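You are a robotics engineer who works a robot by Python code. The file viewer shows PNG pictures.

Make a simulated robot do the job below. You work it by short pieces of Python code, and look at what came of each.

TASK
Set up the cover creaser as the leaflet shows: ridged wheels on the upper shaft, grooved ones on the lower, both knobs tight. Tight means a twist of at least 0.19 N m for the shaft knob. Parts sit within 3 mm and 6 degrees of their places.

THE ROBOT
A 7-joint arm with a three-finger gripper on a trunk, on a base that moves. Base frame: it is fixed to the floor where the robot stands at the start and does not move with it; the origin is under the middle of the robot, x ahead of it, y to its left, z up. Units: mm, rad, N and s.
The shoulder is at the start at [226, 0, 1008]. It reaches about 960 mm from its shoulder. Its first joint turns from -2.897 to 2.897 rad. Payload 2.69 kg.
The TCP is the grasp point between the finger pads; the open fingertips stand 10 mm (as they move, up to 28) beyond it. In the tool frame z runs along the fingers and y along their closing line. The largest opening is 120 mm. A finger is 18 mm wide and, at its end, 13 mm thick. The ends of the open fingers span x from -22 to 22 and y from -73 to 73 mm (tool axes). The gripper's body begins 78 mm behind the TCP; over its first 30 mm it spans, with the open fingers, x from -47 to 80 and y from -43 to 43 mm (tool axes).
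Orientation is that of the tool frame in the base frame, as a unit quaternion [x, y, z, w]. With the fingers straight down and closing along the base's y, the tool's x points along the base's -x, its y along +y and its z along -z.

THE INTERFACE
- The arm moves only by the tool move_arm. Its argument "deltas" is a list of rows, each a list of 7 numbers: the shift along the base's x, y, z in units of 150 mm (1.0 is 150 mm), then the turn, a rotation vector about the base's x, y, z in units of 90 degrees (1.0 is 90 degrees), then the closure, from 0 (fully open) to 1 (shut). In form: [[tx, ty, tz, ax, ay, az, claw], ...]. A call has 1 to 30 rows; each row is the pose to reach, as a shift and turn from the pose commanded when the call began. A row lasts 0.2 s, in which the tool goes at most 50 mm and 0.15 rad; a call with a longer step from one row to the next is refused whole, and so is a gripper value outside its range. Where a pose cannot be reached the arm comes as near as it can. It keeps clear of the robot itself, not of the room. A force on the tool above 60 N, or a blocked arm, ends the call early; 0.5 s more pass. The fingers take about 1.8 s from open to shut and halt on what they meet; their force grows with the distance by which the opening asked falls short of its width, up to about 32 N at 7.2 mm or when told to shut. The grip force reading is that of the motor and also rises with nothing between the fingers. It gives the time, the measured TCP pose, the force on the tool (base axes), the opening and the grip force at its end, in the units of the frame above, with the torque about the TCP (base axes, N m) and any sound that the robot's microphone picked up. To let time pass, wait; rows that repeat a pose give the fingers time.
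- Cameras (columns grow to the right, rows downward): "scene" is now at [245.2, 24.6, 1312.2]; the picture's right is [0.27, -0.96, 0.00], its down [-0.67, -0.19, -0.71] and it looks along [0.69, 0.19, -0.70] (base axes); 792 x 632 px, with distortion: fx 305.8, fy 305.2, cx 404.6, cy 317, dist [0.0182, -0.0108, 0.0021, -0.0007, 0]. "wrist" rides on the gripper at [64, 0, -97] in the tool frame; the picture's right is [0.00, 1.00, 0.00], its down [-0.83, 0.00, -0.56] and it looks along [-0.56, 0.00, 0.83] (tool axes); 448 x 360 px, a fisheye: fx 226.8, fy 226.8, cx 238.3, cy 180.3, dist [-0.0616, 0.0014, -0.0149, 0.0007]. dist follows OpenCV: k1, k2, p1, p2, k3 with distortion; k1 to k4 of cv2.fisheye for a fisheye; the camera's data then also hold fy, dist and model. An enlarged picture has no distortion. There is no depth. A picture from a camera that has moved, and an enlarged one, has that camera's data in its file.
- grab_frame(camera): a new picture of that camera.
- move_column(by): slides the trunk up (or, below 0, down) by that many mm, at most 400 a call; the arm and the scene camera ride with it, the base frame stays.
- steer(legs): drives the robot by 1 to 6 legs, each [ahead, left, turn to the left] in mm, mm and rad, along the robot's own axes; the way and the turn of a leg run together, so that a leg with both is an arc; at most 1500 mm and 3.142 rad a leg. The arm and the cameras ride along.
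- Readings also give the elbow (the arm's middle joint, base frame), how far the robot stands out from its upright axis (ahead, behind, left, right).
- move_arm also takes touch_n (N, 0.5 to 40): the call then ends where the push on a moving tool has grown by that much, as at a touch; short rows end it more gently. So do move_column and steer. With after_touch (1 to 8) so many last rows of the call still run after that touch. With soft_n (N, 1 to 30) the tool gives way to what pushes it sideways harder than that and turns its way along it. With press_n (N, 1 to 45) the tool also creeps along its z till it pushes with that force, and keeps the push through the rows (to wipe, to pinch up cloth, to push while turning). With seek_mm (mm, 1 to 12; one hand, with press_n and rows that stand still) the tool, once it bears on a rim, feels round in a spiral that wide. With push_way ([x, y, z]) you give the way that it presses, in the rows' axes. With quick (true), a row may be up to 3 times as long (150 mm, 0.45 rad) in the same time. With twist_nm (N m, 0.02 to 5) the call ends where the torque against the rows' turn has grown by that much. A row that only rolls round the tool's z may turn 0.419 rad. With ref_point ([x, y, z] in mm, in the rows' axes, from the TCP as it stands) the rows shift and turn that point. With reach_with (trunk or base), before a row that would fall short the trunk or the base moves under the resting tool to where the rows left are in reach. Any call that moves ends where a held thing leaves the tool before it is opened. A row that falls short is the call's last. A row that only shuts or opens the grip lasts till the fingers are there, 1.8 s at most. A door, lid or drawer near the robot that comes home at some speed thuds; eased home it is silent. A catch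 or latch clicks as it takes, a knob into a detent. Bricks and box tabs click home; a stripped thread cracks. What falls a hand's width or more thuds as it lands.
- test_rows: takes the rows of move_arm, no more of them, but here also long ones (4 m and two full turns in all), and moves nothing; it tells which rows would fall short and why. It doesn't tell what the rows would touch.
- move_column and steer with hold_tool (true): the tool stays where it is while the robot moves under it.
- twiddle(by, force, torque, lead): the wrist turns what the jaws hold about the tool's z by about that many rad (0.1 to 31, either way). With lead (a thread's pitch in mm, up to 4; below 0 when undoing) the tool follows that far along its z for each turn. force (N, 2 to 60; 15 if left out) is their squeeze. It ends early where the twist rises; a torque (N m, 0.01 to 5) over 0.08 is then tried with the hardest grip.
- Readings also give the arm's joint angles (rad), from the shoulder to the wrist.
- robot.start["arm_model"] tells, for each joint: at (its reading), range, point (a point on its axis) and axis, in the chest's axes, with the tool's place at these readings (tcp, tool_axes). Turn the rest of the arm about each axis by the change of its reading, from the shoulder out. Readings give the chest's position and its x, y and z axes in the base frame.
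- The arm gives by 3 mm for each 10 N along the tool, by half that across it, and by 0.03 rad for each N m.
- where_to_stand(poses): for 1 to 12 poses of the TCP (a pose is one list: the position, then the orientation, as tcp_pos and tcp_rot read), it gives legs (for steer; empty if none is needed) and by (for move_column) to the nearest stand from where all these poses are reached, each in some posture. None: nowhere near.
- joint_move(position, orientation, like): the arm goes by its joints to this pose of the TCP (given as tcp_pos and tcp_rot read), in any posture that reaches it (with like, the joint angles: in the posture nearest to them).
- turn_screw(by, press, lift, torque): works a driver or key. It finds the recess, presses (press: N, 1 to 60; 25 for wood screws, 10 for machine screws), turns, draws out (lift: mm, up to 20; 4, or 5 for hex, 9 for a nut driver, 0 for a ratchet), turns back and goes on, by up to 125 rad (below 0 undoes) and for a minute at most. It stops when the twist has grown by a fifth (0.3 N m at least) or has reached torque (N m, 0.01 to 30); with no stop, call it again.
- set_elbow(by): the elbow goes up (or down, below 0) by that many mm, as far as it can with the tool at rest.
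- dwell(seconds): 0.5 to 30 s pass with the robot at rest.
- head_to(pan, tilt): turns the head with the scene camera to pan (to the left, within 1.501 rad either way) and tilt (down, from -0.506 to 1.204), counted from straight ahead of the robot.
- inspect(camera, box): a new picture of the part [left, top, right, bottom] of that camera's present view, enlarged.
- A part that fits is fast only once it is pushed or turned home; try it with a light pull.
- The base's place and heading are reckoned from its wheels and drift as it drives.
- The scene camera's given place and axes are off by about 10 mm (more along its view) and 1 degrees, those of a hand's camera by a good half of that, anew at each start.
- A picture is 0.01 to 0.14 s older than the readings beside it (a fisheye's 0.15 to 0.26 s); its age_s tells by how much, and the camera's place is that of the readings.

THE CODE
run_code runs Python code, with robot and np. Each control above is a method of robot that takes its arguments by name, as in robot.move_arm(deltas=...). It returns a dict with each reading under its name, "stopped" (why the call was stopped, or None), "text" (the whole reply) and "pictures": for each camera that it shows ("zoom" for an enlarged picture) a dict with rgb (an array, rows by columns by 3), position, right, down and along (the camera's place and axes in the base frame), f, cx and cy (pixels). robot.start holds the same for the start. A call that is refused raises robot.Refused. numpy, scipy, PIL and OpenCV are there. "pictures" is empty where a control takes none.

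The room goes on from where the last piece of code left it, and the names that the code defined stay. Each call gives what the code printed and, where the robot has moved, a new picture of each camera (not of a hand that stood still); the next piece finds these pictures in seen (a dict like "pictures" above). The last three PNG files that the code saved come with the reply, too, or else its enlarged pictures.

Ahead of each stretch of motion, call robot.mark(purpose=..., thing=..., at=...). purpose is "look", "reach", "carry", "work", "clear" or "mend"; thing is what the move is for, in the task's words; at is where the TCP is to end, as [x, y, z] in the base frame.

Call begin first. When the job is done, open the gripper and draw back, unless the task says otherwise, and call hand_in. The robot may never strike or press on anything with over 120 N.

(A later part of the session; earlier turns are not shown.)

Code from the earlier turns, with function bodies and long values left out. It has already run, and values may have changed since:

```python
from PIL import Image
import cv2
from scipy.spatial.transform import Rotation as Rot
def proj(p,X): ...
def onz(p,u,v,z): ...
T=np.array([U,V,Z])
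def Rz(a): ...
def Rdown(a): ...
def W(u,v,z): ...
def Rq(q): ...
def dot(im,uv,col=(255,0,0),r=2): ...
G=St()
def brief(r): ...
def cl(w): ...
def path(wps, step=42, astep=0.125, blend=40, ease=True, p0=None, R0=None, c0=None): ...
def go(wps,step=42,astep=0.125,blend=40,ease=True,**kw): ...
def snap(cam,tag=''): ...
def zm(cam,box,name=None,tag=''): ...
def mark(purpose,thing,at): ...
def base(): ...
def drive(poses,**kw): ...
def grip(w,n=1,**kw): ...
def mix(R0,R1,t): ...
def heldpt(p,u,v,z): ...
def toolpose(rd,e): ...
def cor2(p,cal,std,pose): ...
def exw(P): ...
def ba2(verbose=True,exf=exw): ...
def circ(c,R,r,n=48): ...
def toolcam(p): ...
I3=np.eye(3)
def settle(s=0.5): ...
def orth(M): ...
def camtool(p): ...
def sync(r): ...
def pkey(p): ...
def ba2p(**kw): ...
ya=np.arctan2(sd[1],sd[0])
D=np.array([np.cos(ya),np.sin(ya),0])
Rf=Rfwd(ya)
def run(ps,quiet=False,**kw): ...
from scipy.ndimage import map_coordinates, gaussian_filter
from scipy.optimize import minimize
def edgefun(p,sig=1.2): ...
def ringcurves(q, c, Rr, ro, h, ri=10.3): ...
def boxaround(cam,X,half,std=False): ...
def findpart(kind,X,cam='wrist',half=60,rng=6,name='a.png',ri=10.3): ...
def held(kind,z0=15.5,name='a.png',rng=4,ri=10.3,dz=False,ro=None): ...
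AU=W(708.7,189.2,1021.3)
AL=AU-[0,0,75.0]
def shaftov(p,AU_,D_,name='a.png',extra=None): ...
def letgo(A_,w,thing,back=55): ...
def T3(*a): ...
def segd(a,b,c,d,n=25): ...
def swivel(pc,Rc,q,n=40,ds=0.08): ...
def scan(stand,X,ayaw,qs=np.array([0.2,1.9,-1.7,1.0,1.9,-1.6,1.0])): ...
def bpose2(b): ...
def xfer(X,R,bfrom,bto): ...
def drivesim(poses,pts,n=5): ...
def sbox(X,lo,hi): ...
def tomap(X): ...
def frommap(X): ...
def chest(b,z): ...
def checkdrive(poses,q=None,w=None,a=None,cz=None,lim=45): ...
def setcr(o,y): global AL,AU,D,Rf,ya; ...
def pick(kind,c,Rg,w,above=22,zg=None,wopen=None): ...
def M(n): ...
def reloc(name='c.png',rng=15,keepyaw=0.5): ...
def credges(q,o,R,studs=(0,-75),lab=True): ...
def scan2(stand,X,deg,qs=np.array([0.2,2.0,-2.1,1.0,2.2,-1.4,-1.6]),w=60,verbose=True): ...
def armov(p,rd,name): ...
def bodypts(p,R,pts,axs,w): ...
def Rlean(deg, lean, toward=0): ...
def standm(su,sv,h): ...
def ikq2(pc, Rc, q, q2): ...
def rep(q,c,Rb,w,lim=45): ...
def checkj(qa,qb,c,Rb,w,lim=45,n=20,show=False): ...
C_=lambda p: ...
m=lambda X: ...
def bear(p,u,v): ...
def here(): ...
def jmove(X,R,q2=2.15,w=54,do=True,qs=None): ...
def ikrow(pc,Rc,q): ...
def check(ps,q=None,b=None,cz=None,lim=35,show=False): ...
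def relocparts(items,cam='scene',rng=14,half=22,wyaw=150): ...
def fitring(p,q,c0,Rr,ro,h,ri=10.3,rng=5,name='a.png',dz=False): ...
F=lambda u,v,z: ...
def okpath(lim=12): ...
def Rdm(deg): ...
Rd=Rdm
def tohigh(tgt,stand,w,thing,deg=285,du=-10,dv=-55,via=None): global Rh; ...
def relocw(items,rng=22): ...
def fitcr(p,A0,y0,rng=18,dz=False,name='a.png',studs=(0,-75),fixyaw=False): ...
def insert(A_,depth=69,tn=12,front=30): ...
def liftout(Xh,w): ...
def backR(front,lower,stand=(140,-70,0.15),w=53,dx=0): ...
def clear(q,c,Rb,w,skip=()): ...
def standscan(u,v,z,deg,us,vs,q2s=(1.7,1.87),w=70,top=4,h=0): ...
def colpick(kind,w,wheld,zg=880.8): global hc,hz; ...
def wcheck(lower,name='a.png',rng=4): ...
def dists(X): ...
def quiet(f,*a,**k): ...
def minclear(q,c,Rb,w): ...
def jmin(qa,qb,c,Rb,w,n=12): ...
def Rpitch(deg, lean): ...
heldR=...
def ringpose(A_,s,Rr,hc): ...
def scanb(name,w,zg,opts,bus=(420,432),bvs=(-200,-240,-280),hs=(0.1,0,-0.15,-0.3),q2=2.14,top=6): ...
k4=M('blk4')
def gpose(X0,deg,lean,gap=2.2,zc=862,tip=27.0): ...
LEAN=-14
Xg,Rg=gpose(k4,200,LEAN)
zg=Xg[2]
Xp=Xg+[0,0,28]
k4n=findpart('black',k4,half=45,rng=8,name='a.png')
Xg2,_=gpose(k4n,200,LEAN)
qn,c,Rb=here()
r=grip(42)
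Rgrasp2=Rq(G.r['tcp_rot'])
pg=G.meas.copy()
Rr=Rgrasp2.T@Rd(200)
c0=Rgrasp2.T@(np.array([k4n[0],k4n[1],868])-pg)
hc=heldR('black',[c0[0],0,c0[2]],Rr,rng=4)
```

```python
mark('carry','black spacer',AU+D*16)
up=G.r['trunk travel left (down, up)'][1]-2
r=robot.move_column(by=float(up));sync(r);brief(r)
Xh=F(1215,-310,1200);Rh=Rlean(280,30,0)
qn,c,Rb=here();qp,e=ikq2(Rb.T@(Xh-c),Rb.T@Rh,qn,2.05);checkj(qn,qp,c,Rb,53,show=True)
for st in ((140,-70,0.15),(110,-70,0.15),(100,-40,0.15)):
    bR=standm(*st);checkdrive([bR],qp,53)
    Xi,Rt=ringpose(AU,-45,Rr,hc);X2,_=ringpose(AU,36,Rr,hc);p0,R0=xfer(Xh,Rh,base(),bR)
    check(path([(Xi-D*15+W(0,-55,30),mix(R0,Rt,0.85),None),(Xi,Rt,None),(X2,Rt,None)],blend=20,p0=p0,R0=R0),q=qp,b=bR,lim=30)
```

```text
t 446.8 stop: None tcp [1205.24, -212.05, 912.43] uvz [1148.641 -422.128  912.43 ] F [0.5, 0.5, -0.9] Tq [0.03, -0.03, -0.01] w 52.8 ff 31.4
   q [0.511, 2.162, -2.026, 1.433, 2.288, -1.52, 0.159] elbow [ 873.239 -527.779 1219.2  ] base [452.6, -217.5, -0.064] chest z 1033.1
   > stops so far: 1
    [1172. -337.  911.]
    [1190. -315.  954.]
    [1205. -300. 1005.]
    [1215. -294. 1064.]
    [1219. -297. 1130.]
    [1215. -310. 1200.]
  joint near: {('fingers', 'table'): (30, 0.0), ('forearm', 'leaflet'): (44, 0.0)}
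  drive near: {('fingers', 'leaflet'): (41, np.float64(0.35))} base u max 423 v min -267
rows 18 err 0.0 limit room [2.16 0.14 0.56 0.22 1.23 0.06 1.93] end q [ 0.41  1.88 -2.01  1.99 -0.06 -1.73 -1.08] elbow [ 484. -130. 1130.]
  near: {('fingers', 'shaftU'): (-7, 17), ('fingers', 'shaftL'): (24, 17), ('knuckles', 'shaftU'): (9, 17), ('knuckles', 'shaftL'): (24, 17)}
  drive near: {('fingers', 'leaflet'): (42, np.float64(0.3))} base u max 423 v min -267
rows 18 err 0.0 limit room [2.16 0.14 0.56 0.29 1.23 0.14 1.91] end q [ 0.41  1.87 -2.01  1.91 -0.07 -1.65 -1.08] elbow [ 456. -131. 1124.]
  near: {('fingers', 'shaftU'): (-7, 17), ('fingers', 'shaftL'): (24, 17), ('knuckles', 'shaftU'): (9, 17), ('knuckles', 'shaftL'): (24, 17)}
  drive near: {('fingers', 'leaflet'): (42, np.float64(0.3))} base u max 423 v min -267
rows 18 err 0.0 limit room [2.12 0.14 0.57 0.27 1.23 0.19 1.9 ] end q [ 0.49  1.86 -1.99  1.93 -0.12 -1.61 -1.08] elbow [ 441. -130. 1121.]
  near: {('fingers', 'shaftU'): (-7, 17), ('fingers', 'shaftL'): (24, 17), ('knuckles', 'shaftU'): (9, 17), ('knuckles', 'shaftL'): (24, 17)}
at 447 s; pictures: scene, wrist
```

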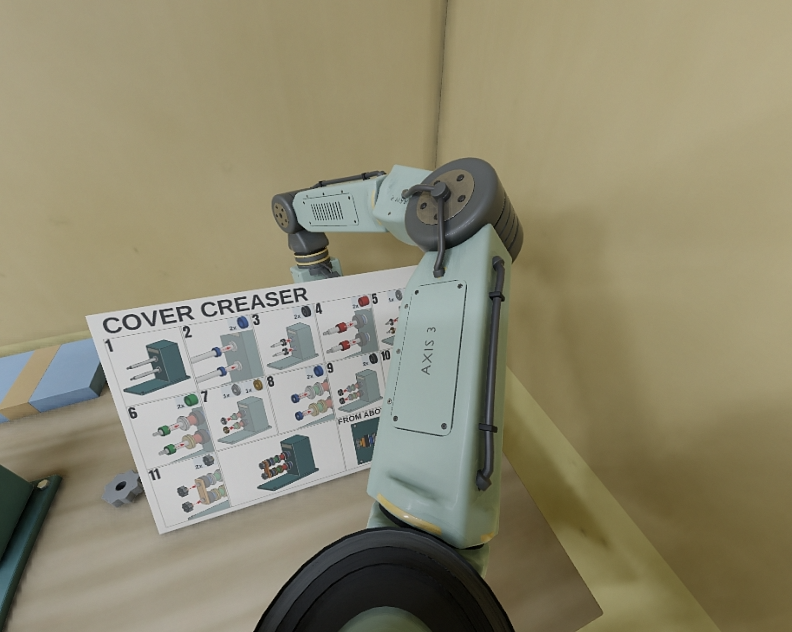

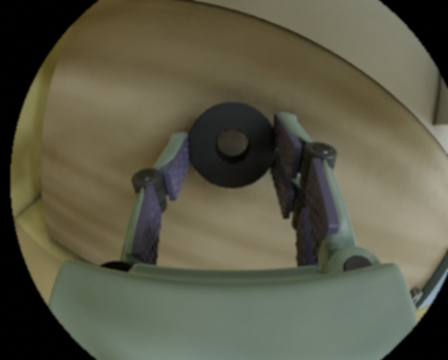

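```python
jmove(Xh,Rh,2.05,w=53)
bR=standm(105,-55,0.15);checkdrive([bR],w=53);drive([bR])
o,y=reloc('b.png',rng=24);print(G.score)
if G.score>520:
    setcr(o+D*1.5,y+np.radians(0.15))
    hc=heldR('black',hc,Rr,rng=4)
    Xi,Rt=ringpose(AU,-47,Rr,hc)
    wp=[(Xi-D*15+W(0,-55,30),mix(G.R,Rt,0.85),None),(Xi,Rt,None)]
    q=check(path(wp,blend=70),lim=40)
    if okpath(18):
        go(wp,blend=70);settle();print('off',Rf.T@(G.p-Xi),'tilt',np.degrees(Rot.from_matrix(Rt.T@G.R).as_rotvec()))
        uv=proj(C_(snap('wrist')),np.array([AU,AL,AU+D*180+[0,0,66]]));print(uv)
```

```text
like [ 0.73  2.05 -1.06  1.45  1.71 -1.67 -1.03] e0.0
  joint near: {('fingers', 'table'): (30, 0.0), ('forearm', 'leaflet'): (44, 0.0)}
t 449.1 stop: None tcp [1244.91, -179.25, 1200.56] uvz [1193.493 -396.872 1200.56 ] F [0.3, 0.0, -1.1] Tq [0.04, 0.03, -0.02] w 52.8 ff 31.3
   q [0.7, 2.007, -1.014, 1.459, 1.649, -1.717, -1.021] elbow [ 839.303 -585.379 1202.   ] base [452.6, -217.5, -0.064] chest z 1033.7
   > stops so far: 1
  now near {}
  drive near: {('fingers', 'leaflet'): (43, np.float64(0.3))} base u max 423 v min -267
legs [[-545.221  175.284    0.314]]
t 452.7 stop: None tcp [632.81, 188.2, 1200.42] uvz [ 656.136   73.165 1200.42 ] F [-0.9, -0.6, -0.6] Tq [-0.04, -0.02, 0.02] w 52.8 ff 31.0
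   q [0.7, 2.007, -1.016, 1.459, 1.649, -1.717, -1.021] elbow [ 375.479 -213.77  1201.6  ] base [-111.2, -92.0, 0.252] chest z 1033.4
   > stops so far: 1
creaser shift along,left 5.3 6.3 dz 0.0 yaw -0.79 deg score 587
587.4217729518981
AU [ 734.347  144.054 1021.3  ] yaw 5.755827435877894 OFF [-38.205  44.8     0.09 ]
held black [ 3.568  0.258 17.694]
rows 16 err 0.0 limit room [2.15 0.18 0.58 0.33 1.28 0.18 1.9 ] end q [ 0.45  1.87 -1.98  2.11 -0.07 -1.82 -1.11] elbow [ 436. -132. 1128.]
  near: {('fingers', 'shaftU'): (36, 14)}
t 457.0 stop: None tcp [635.07, 265.56, 1011.61] uvz [ 672.06   148.902 1011.61 ] F [0.7, 0.0, -0.4] Tq [0.02, 0.0, 0.02] w 52.8 ff 31.1
   q [0.45, 1.885, -1.995, 2.115, -0.063, -1.829, -1.084] elbow [ 438.362 -147.762 1130.3  ] base [-111.6, -91.9, 0.252] chest z 1033.9
   > joints allow a turn about the tool's z of: [5.411, -2.094]
   > stops so far: 1
off [-1.942  0.262  0.835] tilt [-0.108 -0.118  0.044]
[[232.908 132.533]
 [234.048 215.893]
 [234.698  75.896]]
at 458 s; pictures: scene, wrist, b.png, c.png
```

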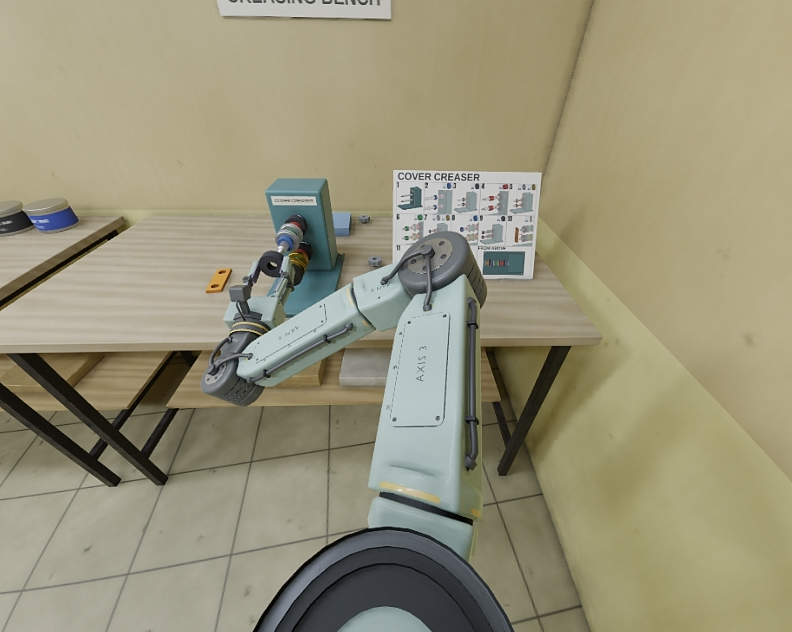

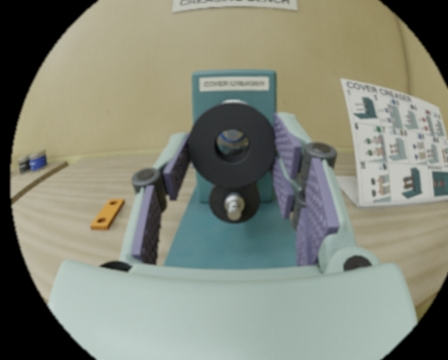

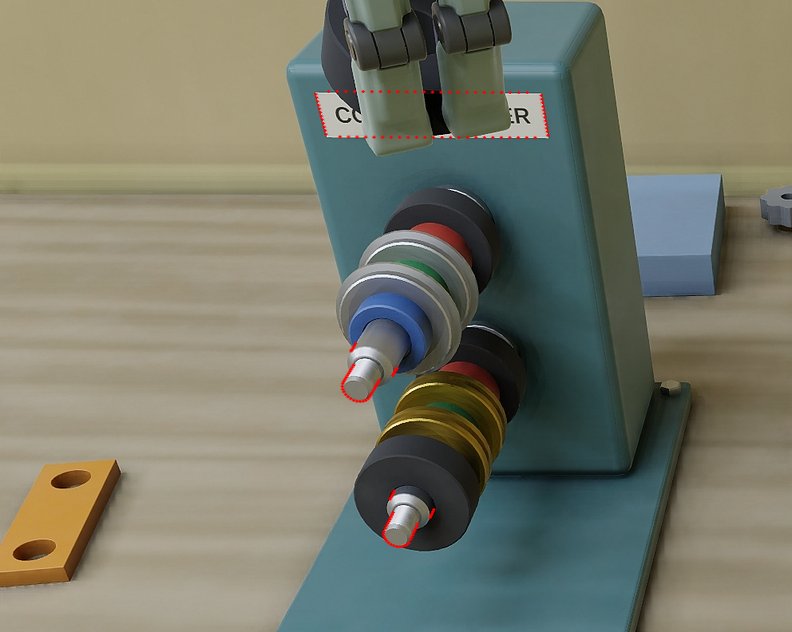

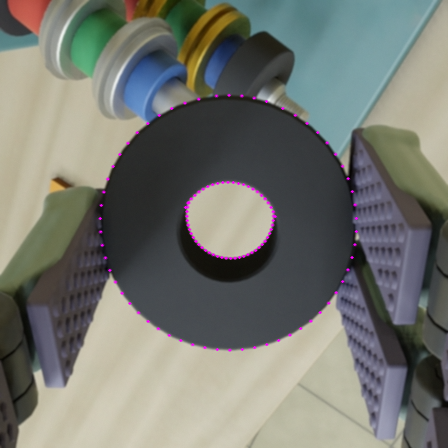

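```python
p=zm('wrist',[150,62,320,232]);o,y=fitcr(p,AU-[0,0,0.6],ya,rng=4,studs=(-75,),dz=True,name='a.png');print(o-AU)
o2,y2=reloc('b.png',rng=5)
```

```text
creaser shift along,left 2.9 -0.3 dz -0.6 yaw 0.36 deg score 531
[ 2.921  0.039 -1.177]
creaser shift along,left -2.9 -0.3 dz 0.0 yaw -0.21 deg score 585
at 458 s; pictures: a.png, b.png
```

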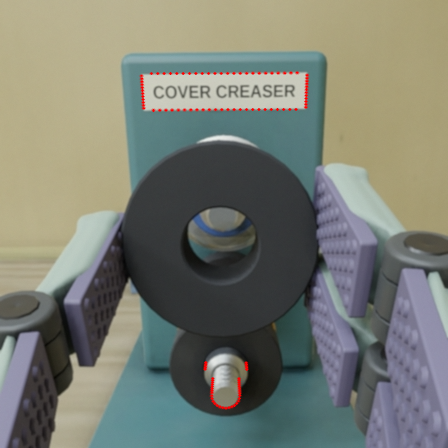

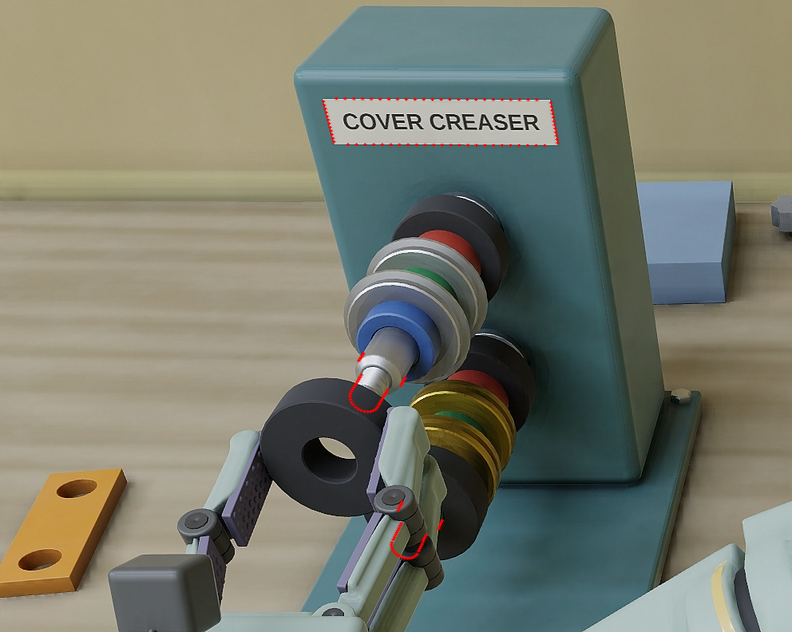

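```python
X1,_=ringpose(AU,-30,Rr,hc);X2,_=ringpose(AU,41,Rr,hc)
r=go([(X1,Rt,None),(X2,Rt,None)],step=10,blend=6,touch_n=12)
e=Rf.T@(G.meas+Rt@hc-AU);print('rear face',e,'front at %.1f'%(e[2]+18))
p=zm('wrist',[232-45,160-45,232+45,160+45]);q=toolcam(p);im=p['rgb'].copy()
for s,r_ in ((0,4.8),(1.2,6),(22.5,9.6)): dot(im,proj(q,circ(hc+Rr[:,2]*(s-31),Rr,r_,30)),(255,0,0),0.9)
Image.fromarray(im).save('a.png')
p=zm('scene',[255,205,335,305],'b.png')
```

```text
t 460.6 stop: stopped in row 7: the force on the tool changed by as much as was asked; the commanded pose now lies on the row's line, as far along as the tool got tcp [686.41, 270.47, 1013.82] uvz [ 723.458  144.643 1013.82 ] F [-2.4, -0.2, -2.8] Tq [-0.02, 0.07, 0.01] w 52.8 ff 31.2
   q [0.459, 1.869, -1.995, 1.972, -0.077, -1.682, -1.082] elbow [ 436.258 -151.55  1128.2  ] base [-111.5, -91.9, 0.252] chest z 1033.9
   > joints allow a turn about the tool's z of: [5.411, -2.269]
   > stops so far: 1
   > stopped in row 7: the force on the tool changed by as much as was asked; the commanded pose now lies on the row's line, as far along as the tool got
rear face [0.258 0.519 5.407] front at 23.4
at 461 s; pictures: scene, wrist, a.png, b.png
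```

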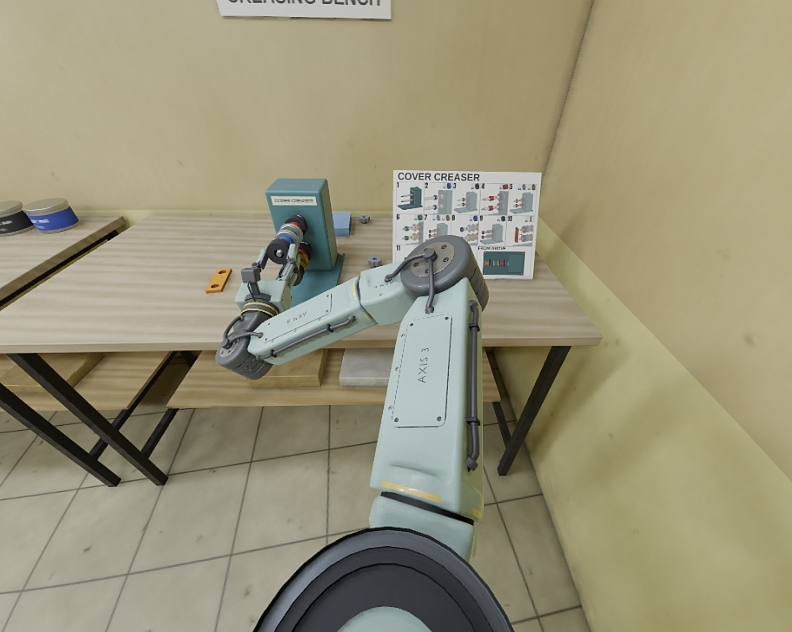

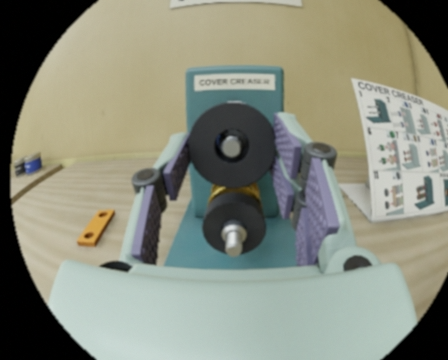

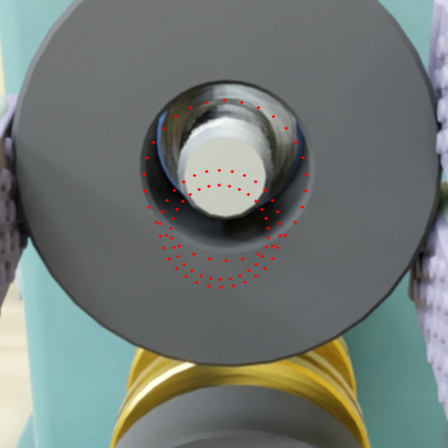

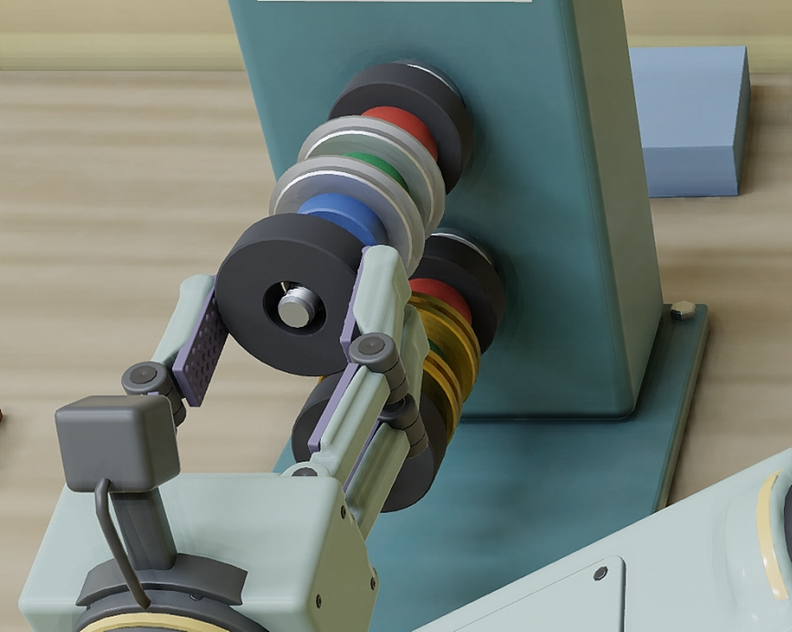

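```python
dz_=np.array([0,0,-1.4]);X1,_=ringpose(AU+dz_,5.0,Rr,hc);X2,_=ringpose(AU+dz_,41,Rr,hc)
r=go([(X1,Rt,None),(X2,Rt,None)],step=8,blend=1,touch_n=12)
e=Rf.T@(G.meas+Rt@hc-AU);print('rear face',e,'front at %.1f'%(e[2]+18))
p=zm('wrist',[232-45,160-45,232+45,160+45]);q=toolcam(p);im=p['rgb'].copy()
for s,r_ in ((0,4.8),(1.2,6),(22.5,9.6)): dot(im,proj(q,circ(hc+Rr[:,2]*(s-31),Rr,r_,30)),(255,0,0),0.9)
Image.fromarray(im).save('a.png')
p=zm('scene',[255,205,335,305],'b.png')
```

```text
t 462.9 stop: stopped in row 6: the force on the tool changed by as much as was asked; the commanded pose now lies on the row's line, as far along as the tool got tcp [714.56, 273.86, 1013.79] uvz [ 751.763  142.994 1013.79 ] F [-4.6, -1.3, -0.2] Tq [-0.01, 0.05, -0.03] w 52.8 ff 30.9
   q [0.45, 1.85, -2.005, 1.887, -0.101, -1.614, -1.073] elbow [ 436.13  -150.003 1118.8  ] base [-111.5, -91.9, 0.252] chest z 1033.9
   > joints allow a turn about the tool's z of: [5.236, -2.269]
   > stops so far: 1
   > stopped in row 6: the force on the tool changed by as much as was asked; the commanded pose now lies on the row's line, as far along as the tool got
rear face [ 0.226 -0.038 33.757] front at 51.8
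at 463 s; pictures: scene, wrist, a.png, b.png
```

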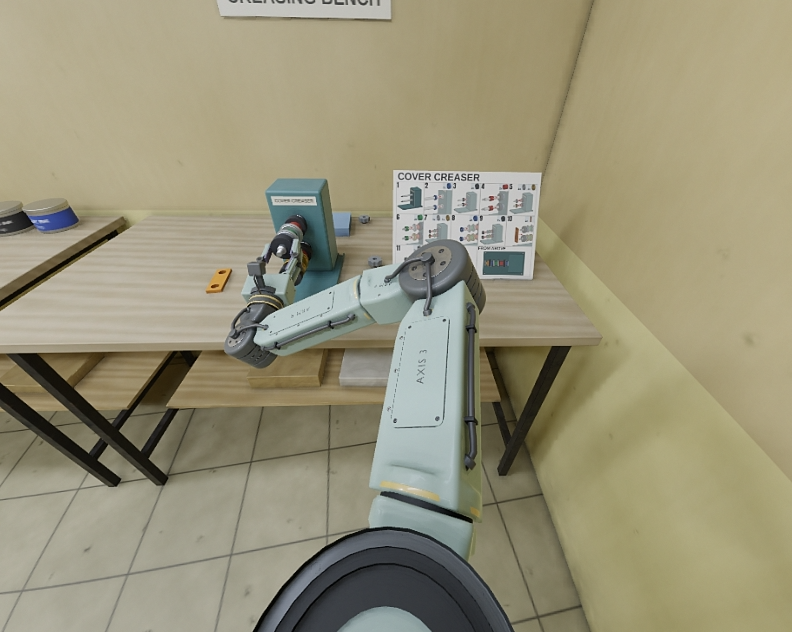

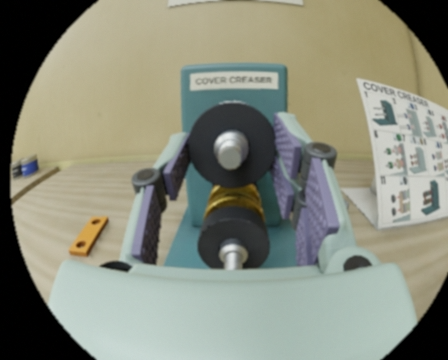

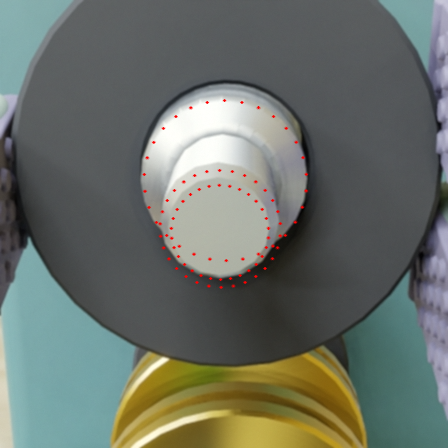

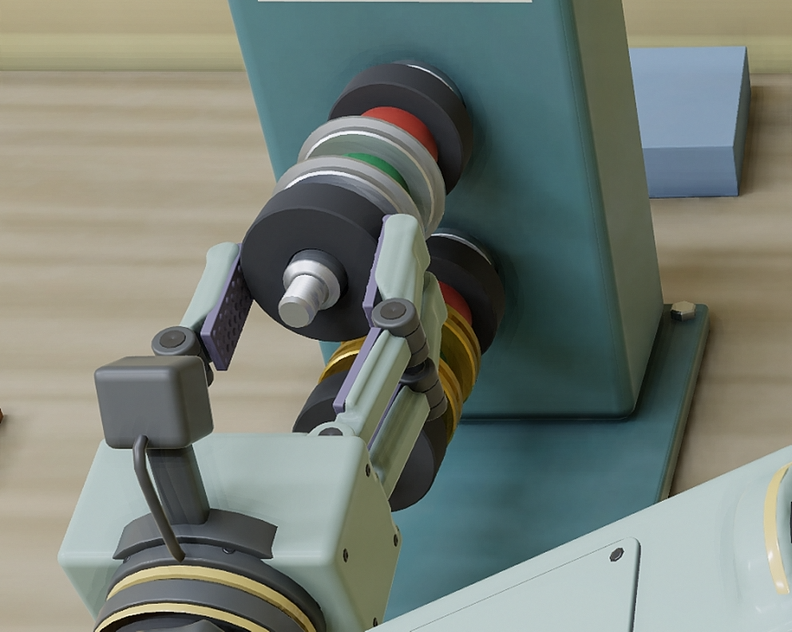

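```python
Xb=G.p-D*(Rf.T@(G.p-AU))[2]-D*58
mark('clear','black spacer',Xb);grip(74,quiet=True);r=go([(Xb,Rt,None)])
p=zm('scene',[390,165,545,285],'a.png')
p=zm('scene',[190,255,250,303],'b.png')
for h in (0.15,0.3,0.45):
    print(h);standscan(861,443,880,369,(230,270,310,350),(60,120,180,240),w=56,h=h,top=3)
```

```text
t 465.1 stop: None tcp [639.45, 266.39, 1015.29] uvz [ 676.517  148.943 1015.29 ] F [-0.6, 0.5, -0.5] Tq [0.05, -0.01, 0.02] w 73.6 ff 0.1
   q [0.466, 1.861, -1.976, 2.103, -0.094, -1.812, -1.115] elbow [ 435.583 -154.172 1122.3  ] base [-111.5, -91.9, 0.252] chest z 1033.9
   > joints allow a turn about the tool's z of: [5.411, -2.269]
   > stops so far: 1
0.15
   (42, 230, 180, 684, [(42, ('forearm', 'shaftU'), 1.7), (80, ('forearm', 'shaftU'), 1.87)])
   (42, 230, 240, 663, [(42, ('forearm', 'shaftU'), 1.7), (79, ('forearm', 'shaftU'), 1.87)])
   (15, 270, 240, 625, [(15, ('forearm', 'shaftU'), 1.7), (59, ('forearm', 'shaftU'), 1.87)])
0.3
   (41, 230, 180, 684, [(41, ('forearm', 'shaftU'), 1.7), (80, ('forearm', 'shaftU'), 1.87)])
   (41, 230, 240, 663, [(41, ('forearm', 'shaftU'), 1.7), (79, ('forearm', 'shaftU'), 1.87)])
   (15, 270, 240, 625, [(15, ('forearm', 'shaftU'), 1.7), (59, ('forearm', 'shaftU'), 1.87)])
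0.45
   (41, 230, 180, 684, [(41, ('forearm', 'shaftU'), 1.7), (79, ('forearm', 'shaftU'), 1.87)])
   (41, 230, 240, 663, [(41, ('forearm', 'shaftU'), 1.7), (79, ('forearm', 'shaftU'), 1.87)])
   (14, 270, 240, 625, [(14, ('forearm', 'shaftU'), 1.7), (59, ('forearm', 'shaftU'), 1.87)])
at 465 s; pictures: scene, wrist, a.png, b.png
```

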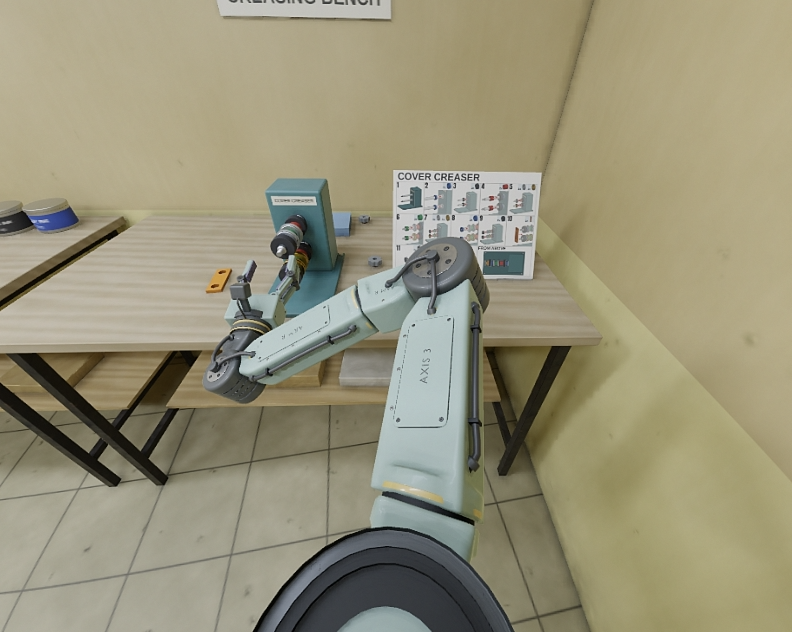

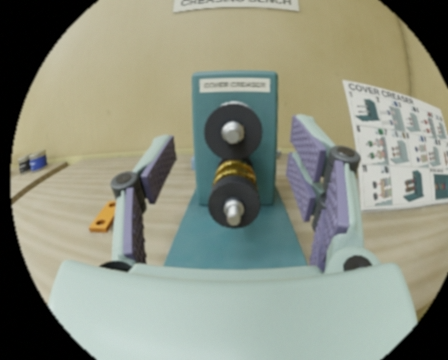

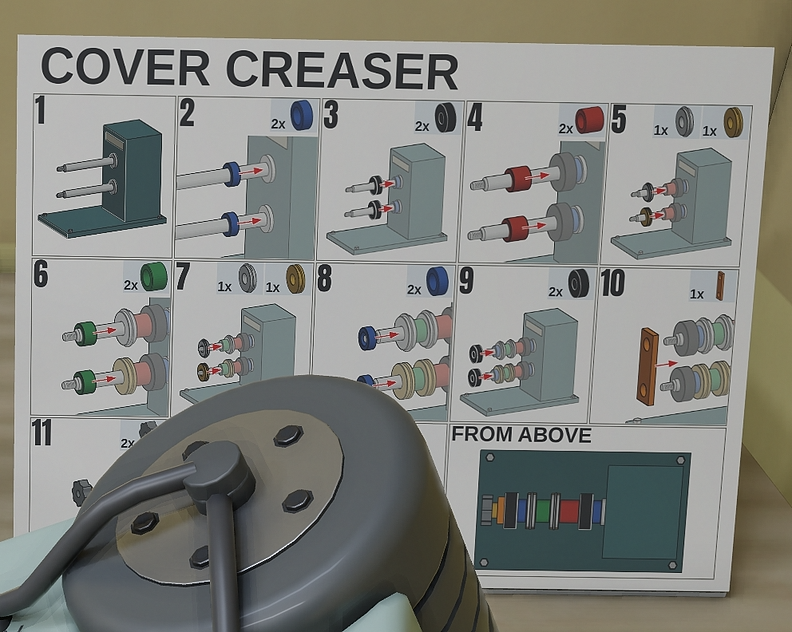

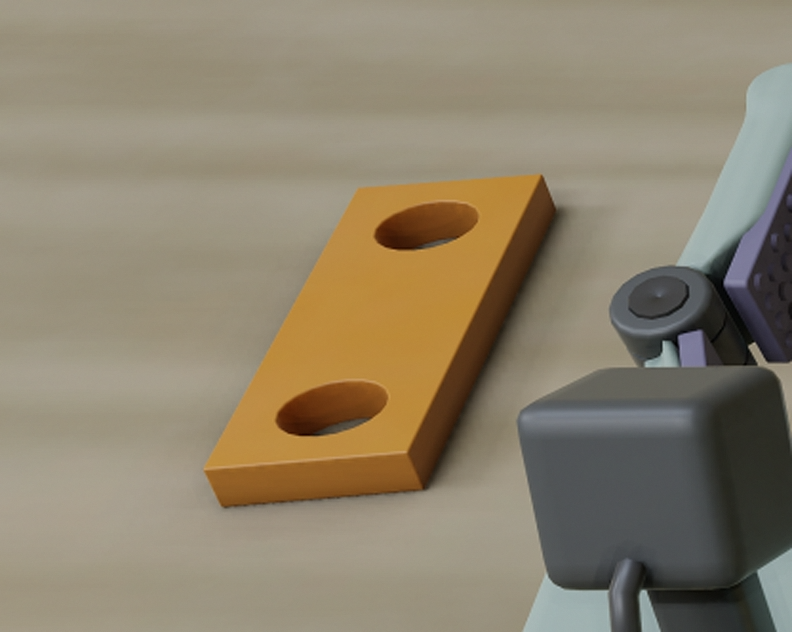

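```python
pc_=C_(p);K=np.array([onz(pc_,*a,860) for a in ((206,470),(408,452),(541,176),(358,189))]);H=np.array([onz(pc_,*a,860) for a in ((332,408),(426,225))])
print([np.round(m(x),1) for x in K],[np.round(m(x),1) for x in H]);print('w',np.linalg.norm(K[0]-K[1]),np.linalg.norm(K[2]-K[3]),'l',np.linalg.norm(K[1]-K[2]),np.linalg.norm(K[0]-K[3]),'holes',np.linalg.norm(H[1]-H[0]))
print(m(M('plA')),m(M('plB')))
bP=standm(232,200,0.3)
for hu,hv,hz_,ln in ((730,440,990,25),(720,440,1000,35),(740,440,990,20)):
    Xh=F(hu,hv,hz_);Rh=Rlean(369,ln,9);Xt,Rt_=xfer(Xh,Rh,bP,base());print('travel',m(Xt))
    wp=[(G.p-D*25,mix(G.R,Rt_,0.15),None),(Xt,Rt_,cl(56))]
    q=check(path(wp,blend=40),lim=40);checkdrive([bP],q,56)
    Rg=Rd(369);check(path([(F(850,441,930),Rg,None),(F(861,443,880),Rg,None)],p0=Xh,R0=Rh,c0=cl(56)),q=q,b=bP,lim=40)
```

```text
[array([800.6, 452.2, 860. ]), array([807.3, 413.7, 860. ]), array([919.1, 432. , 860. ]), array([913.1, 470.9, 860. ])] [array([823.7, 436.7, 860. ]), array([897.6, 448.8, 860. ])]
w 39.028243919458646 39.34959394416001 l 113.31163826067336 114.03935929896512 holes 74.86081295655354
[824.254 437.079 859.23 ] [898.322 449.227 859.215]
travel [620.012 105.158 990.   ]
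rows 13 err 0.0 limit room [2.08 0.29 0.63 0.33 1.39 0.21 1.11] end q [ 0.78  1.8  -1.3   1.86  1.47 -1.59 -1.9 ] elbow [ 397. -237. 1126.]
  near: {}
  drive near: {('fingers', 'shaftL'): (18, np.float64(0.4)), ('fingers', 'shaftU'): (19, np.float64(0.4)), ('knuckles', 'shaftU'): (17, np.float64(0.45))} base u max 16 v min -102
rows 6 err 0.0 limit room [2.12 0.37 1.06 0.8  1.22 0.27 0.53] end q [ 0.38  1.67 -1.5   0.9   1.61 -1.69 -2.47] elbow [ 593.  204. 1073.]
  near: {('fingers', 'table'): (2, 5), ('forearm', 'shaftU'): (34, 5), ('knuckles', 'table'): (37, 5)}
travel [ 610.105  106.517 1000.   ]
rows 11 err 0.0 limit room [2.02 0.29 0.64 0.31 1.53 0.21 1.22] end q [ 0.84  1.82 -1.29  2.02  1.33 -1.53 -1.78] elbow [ 385. -253. 1133.]
  near: {}
  drive near: {('fingers', 'shaftU'): (23, np.float64(0.4)), ('fingers', 'shaftL'): (33, np.float64(0.4)), ('knuckles', 'shaftU'): (28, np.float64(0.45))} base u max 16 v min -102
rows 8 err 0.0 limit room [2.06 0.35 1.06 0.62 1.21 0.26 0.53] end q [ 0.38  1.68 -1.51  0.9   1.62 -1.68 -2.47] elbow [ 593.  204. 1074.]
  near: {('fingers', 'table'): (2, 7), ('forearm', 'shaftU'): (34, 7), ('knuckles', 'table'): (37, 7)}
travel [629.919 103.799 990.   ]
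rows 13 err 0.0 limit room [2.1  0.29 0.64 0.34 1.32 0.21 1.04] end q [ 0.74  1.8  -1.3   1.75  1.54 -1.63 -1.97] elbow [ 404. -225. 1126.]
  near: {}
  drive near: {('fingers', 'shaftL'): (13, np.float64(0.4)), ('fingers', 'shaftU'): (11, np.float64(0.4)), ('knuckles', 'shaftU'): (7, np.float64(0.4)), ('knuckles', 'shaftL'): (41, np.float64(0.45)), ('body', 'shaftU'): (39, np.float64(0.45))} base u max 16 v min -102
rows 6 err 0.0 limit room [2.16 0.37 1.06 0.86 1.22 0.26 0.53] end q [ 0.38  1.67 -1.5   0.9   1.61 -1.69 -2.47] elbow [ 593.  204. 1072.]
  near: {('fingers', 'table'): (2, 5), ('forearm', 'shaftU'): (34, 5), ('knuckles', 'table'): (37, 5)}
at 465 s; pictures: none, as the robot has not moved
```

```python
Xh=F(700,440,1010);Rh=Rlean(369,35,9);Xt,Rt_=xfer(Xh,Rh,bP,base());print('travel',m(Xt))
wp=[(G.p-D*25,mix(G.R,Rt_,0.15),None),(Xt,Rt_,cl(58))]
q=check(path(wp,blend=40),lim=45);checkdrive([bP],q,58)
if okpath(25):
    mark('reach','orange plate',F(861,443,880));go(wp,blend=40);checkdrive([bP]);drive([bP]);settle()
    o,y=reloc('b.png',rng=20);print(G.score)
    Xc=(M('plA')+M('plB'))/2;p=zm('wrist',boxaround('wrist',Xc,85),'a.png');ps=zm('scene',boxaround('scene',Xc,35),'c.png')
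```

```text
travel [ 590.291  109.235 1010.   ]
rows 11 err 0.0 limit room [2.03 0.29 0.64 0.3  1.51 0.21 1.25] end q [ 0.84  1.82 -1.24  2.06  1.35 -1.58 -1.75] elbow [ 385. -253. 1133.]
  near: {}
  drive near: {('fingers', 'shaftU'): (35, np.float64(0.4))} base u max 16 v min -102
t 467.6 stop: None tcp [585.81, 180.19, 1010.52] uvz [ 608.461   73.604 1010.52 ] F [0.2, -0.1, 0.5] Tq [0.02, 0.03, -0.04] w 58.4 ff 0.0
   q [0.853, 1.824, -1.25, 2.079, 1.353, -1.562, -1.738] elbow [ 372.062 -272.29  1136.7  ] base [-111.6, -91.9, 0.252] chest z 1035.9
   > joints allow a turn about the tool's z of: [4.887, -1.222]
   > stops so far: 1
  drive near: {('fingers', 'shaftU'): (36, np.float64(0.45))} base u max 16 v min -102
legs [[195.411 195.469   0.136]]
t 469.9 stop: None tcp [674.41, 512.98, 1010.31] uvz [ 754.592  385.445 1010.31 ] F [-0.9, 0.2, 0.4] Tq [-0.01, 0.01, 0.04] w 58.4 ff 0.0
   q [0.852, 1.826, -1.25, 2.079, 1.353, -1.564, -1.737] elbow [ 561.924   14.928 1137.4  ] base [18.2, 153.6, 0.384] chest z 1036.6
   > stops so far: 1
creaser shift along,left 1.8 -2.0 dz 0.0 yaw -0.07 deg score 611
611.2243930132468
at 470 s; pictures: scene, wrist, b.png, a.png, c.png
```

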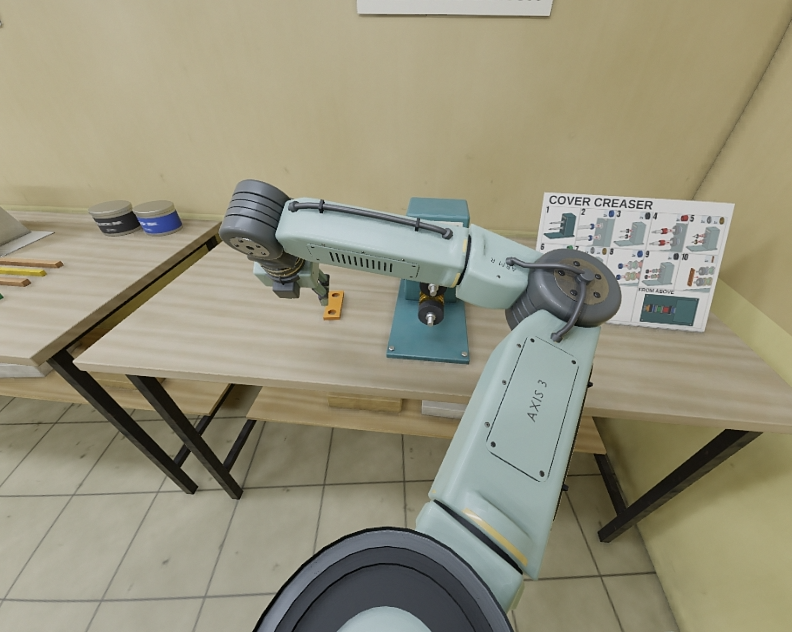

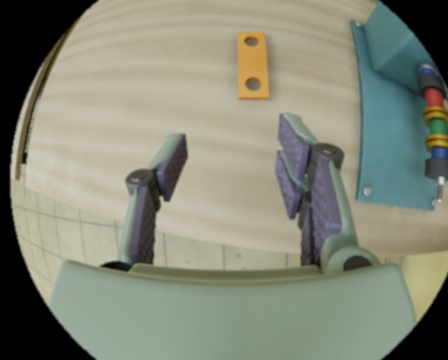

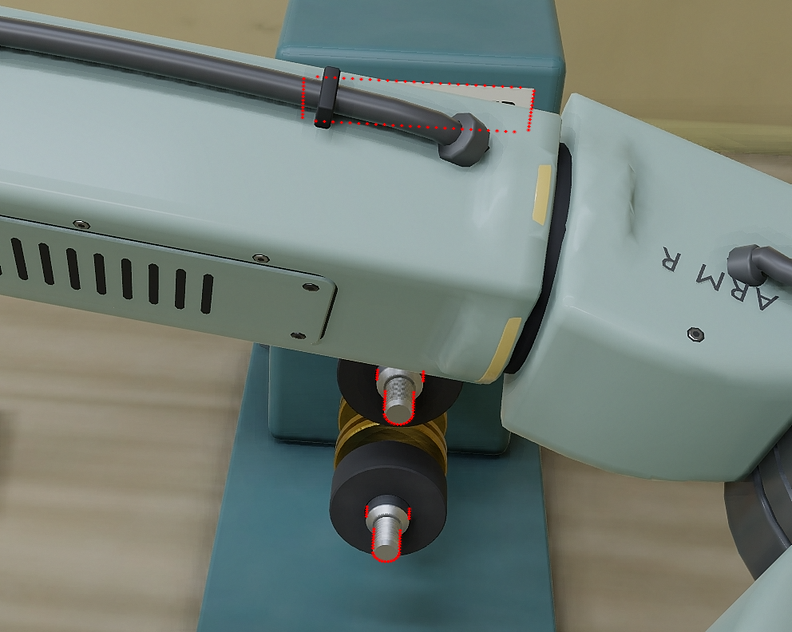

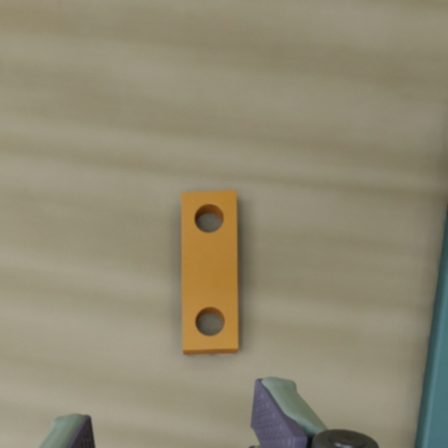

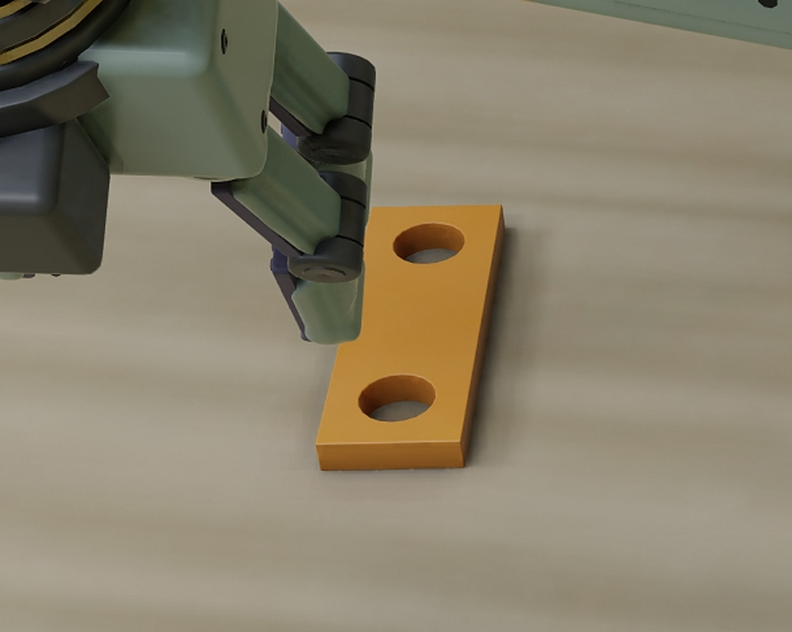

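```python
Hw=np.array([onz(C_(p),*a,860) for a in ((210,321.5),(209,218))]);Hs=np.array([onz(C_(ps),*a,860) for a in ((397,398),(428.5,243))])
for H in (Hw,Hs): print(T@H.mean(0),np.degrees(np.arctan2(*(H[1]-H[0])[1::-1])),np.linalg.norm(H[1]-H[0]))
print(T@Xc)
pcn=(Hw.mean(0)*0.6+Hs.mean(0)*0.4);ang=np.arctan2(*((Hw[1]-Hw[0])+(Hs[1]-Hs[0]))[1::-1]);Rg=Rdown(ang)
setcr(o+D*1.0,ya)
wp=[(np.r_[pcn[:2],935]-Rg[:,0]*14,mix(G.R,Rg,0.92),None),(np.r_[pcn[:2],902],Rg,None)]
q=check(path(wp,blend=30),lim=45)
if okpath(22):
    go(wp,blend=30);settle();print(rep(*here(),58))
    p=zm('wrist',boxaround('wrist',pcn,75),'a.png')
```

```text
[913.448 381.362 860.   ] 14.61037370695942 74.73724687201153
[911.392 380.565 860.   ] 14.358129757447225 74.83145514664012
[909.067 383.32  859.223]
AU [ 736.985  141.861 1021.3  ] yaw 5.755827435877894 OFF [-41.329  46.217   0.09 ]
rows 7 err 0.0 limit room [2.03 0.35 1.08 0.57 1.24 0.29 0.52] end q [ 0.37  1.7  -1.48  0.89  1.62 -1.72 -2.49] elbow [ 593.  207. 1083.]
  near: {('fingers', 'table'): (24, 6), ('forearm', 'shaftU'): (42, 6)}
t 472.2 stop: None tcp [827.21, 534.66, 903.04] uvz [908.817 379.724 903.04 ] F [-0.3, -0.6, -0.2] Tq [0.01, 0.02, 0.02] w 58.4 ff 0.0
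   q [0.384, 1.677, -1.442, 0.911, 1.578, -1.737, -2.473] elbow [ 625.305  165.585 1075.2  ] base [18.5, 154.1, 0.384] chest z 1034.6
   > joints allow a turn about the tool's z of: [5.411, -0.524]
   > stops so far: 1
{('forearm', 'shaftU'): 37}
at 473 s; pictures: scene, wrist, a.png
```

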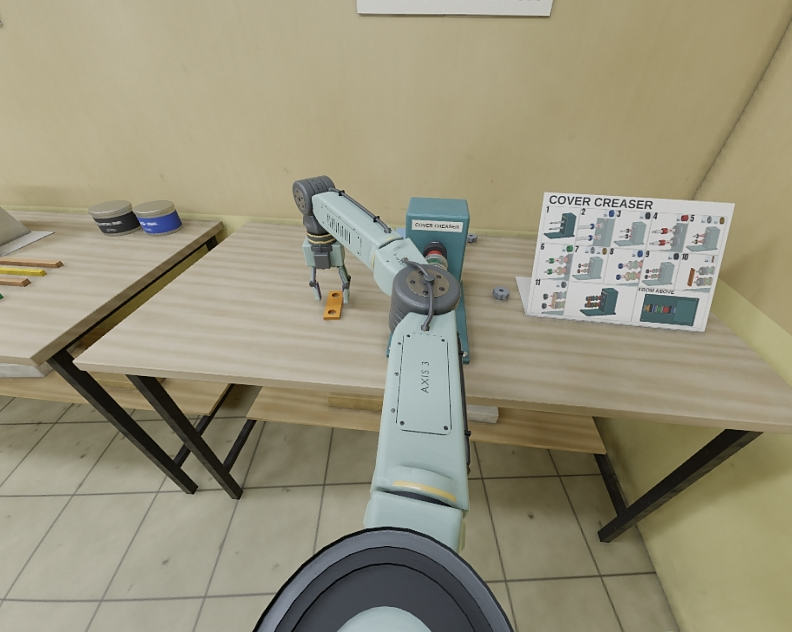

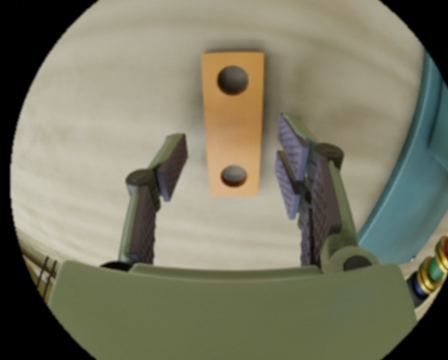

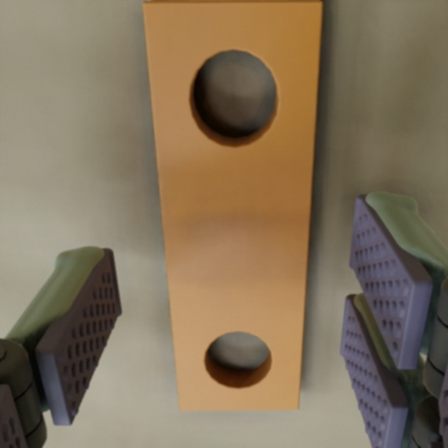

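```python
def fitplate(p,q,c0,R0,name,free_z=False,r_=10.5,rng=3):
    # top-face holes; returns centre and turn about the plate's z
    g=cv2.GaussianBlur(p['rgb'].astype(np.float32),(0,0),1.0)
    gx=np.sqrt(sum(cv2.Sobel(g[...,k],cv2.CV_32F,1,0)**2+cv2.Sobel(g[...,k],cv2.CV_32F,0,1)**2 for k in range(3)))
    def pts(x):
        R=R0@Rz(x[2]/40);c=np.array(c0)+R0@[x[0],x[1],x[3] if free_z else 0]
        a=[circ(c+R[:,0]*s,R,r_,40) for s in (-37.5,37.5)];t=np.linspace(-55,55,23)
        a+=[c+np.outer(t,R[:,0])+R[:,1]*s for s in (-PW/2,PW/2)];return np.vstack(a),c,R
    def sc(x):
        uv=proj(q,pts(x)[0]);return -np.sqrt(map_coordinates(gx,[uv[:,1],uv[:,0]],order=1,mode='constant')).mean()
    best=min(([dx,dy,da,0] for dx in np.arange(-rng,rng+.1,.5) for dy in np.arange(-rng,rng+.1,.5) for da in (-1,-.5,0,.5,1)),key=sc)
    s=minimize(sc,best,method='Nelder-Mead',options=dict(initial_simplex=np.vstack([best,np.array(best)+0.4*np.eye(4)]),xatol=.01,fatol=1e-4));X,c,R=pts(s.x)
    im=p['rgb'].copy();dot(im,proj(q,X),(0,0,255),0.9);Image.fromarray(im).save(name);print('plate shift',s.x[:2],'turn deg %.2f'%np.degrees(s.x[2]/40),'dz',s.x[3] if free_z else 0);return c,R
PW=39.0
pcn2,Rg2=fitplate(p,C_(p),np.r_[pcn[:2],860],Rg,'a.png');print(Rg.T@(pcn2-G.p))
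wp=[(np.r_[pcn2[:2],892],Rg2,None),(np.r_[pcn2[:2],880],Rg2,None)]
q=check(path(wp,step=12,blend=5),lim=45)
if okpath(20):
    r=go(wp,step=12,blend=5,touch_n=6);print(rep(*here(),58),'err',Rg2.T@(G.meas-np.r_[pcn2[:2],880]))
    r=grip(28);hz=G.meas[2]-860
    p=zm('wrist',[232-85,135-85,232+85,135+85]);hc,Rp_=fitplate(p,toolcam(p),[0,0,hz],I3,'c.png');print(hc)
```

```text
plate shift [1.392 1.106] turn deg 0.07 dz 0
[ 2.702  0.658 43.021]
rows 4 err 0.0 limit room [2.48 0.49 1.1  0.86 1.28 0.28 0.52] end q [ 0.38  1.65 -1.47  0.9   1.57 -1.7  -2.48] elbow [ 595.  205. 1068.]
  near: {('fingers', 'table'): (2, 3), ('forearm', 'shaftU'): (29, 3), ('knuckles', 'table'): (37, 3)}
t 474.8 stop: None tcp [830.3, 536.59, 880.43] uvz [912.2   381.076 880.43 ] F [-0.2, 0.4, 0.3] Tq [-0.01, 0.01, -0.01] w 58.4 ff 0.1
   q [0.382, 1.665, -1.485, 0.908, 1.595, -1.698, -2.477] elbow [ 626.189  166.544 1070.7  ] base [18.5, 154.1, 0.384] chest z 1033.3
   > joints allow a turn about the tool's z of: [5.411, -0.524]
   > stops so far: 1
{('forearm', 'shaftU'): 31} err [-1.819 -1.164 -0.429]
t 475.8 stop: None tcp [829.78, 536.03, 880.57] uvz [911.589 380.617 880.57 ] F [0.5, 0.1, 1.1] Tq [-0.03, -0.02, 0.0] w 39.7 ff 31.7
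   q [0.38, 1.665, -1.487, 0.904, 1.593, -1.702, -2.477] elbow [ 625.953  168.618 1068.4  ] base [18.5, 154.1, 0.384] chest z 1033.3
   > mean force: [0.22, 0.1, 0.21]
   > joints allow a turn about the tool's z of: [5.411, -0.524]
   > stops so far: 1
plate shift [ 0.675 -0.149] turn deg 0.08 dz 0
[ 0.675 -0.149 20.57 ]
at 476 s; pictures: scene, wrist, a.png, c.png
```

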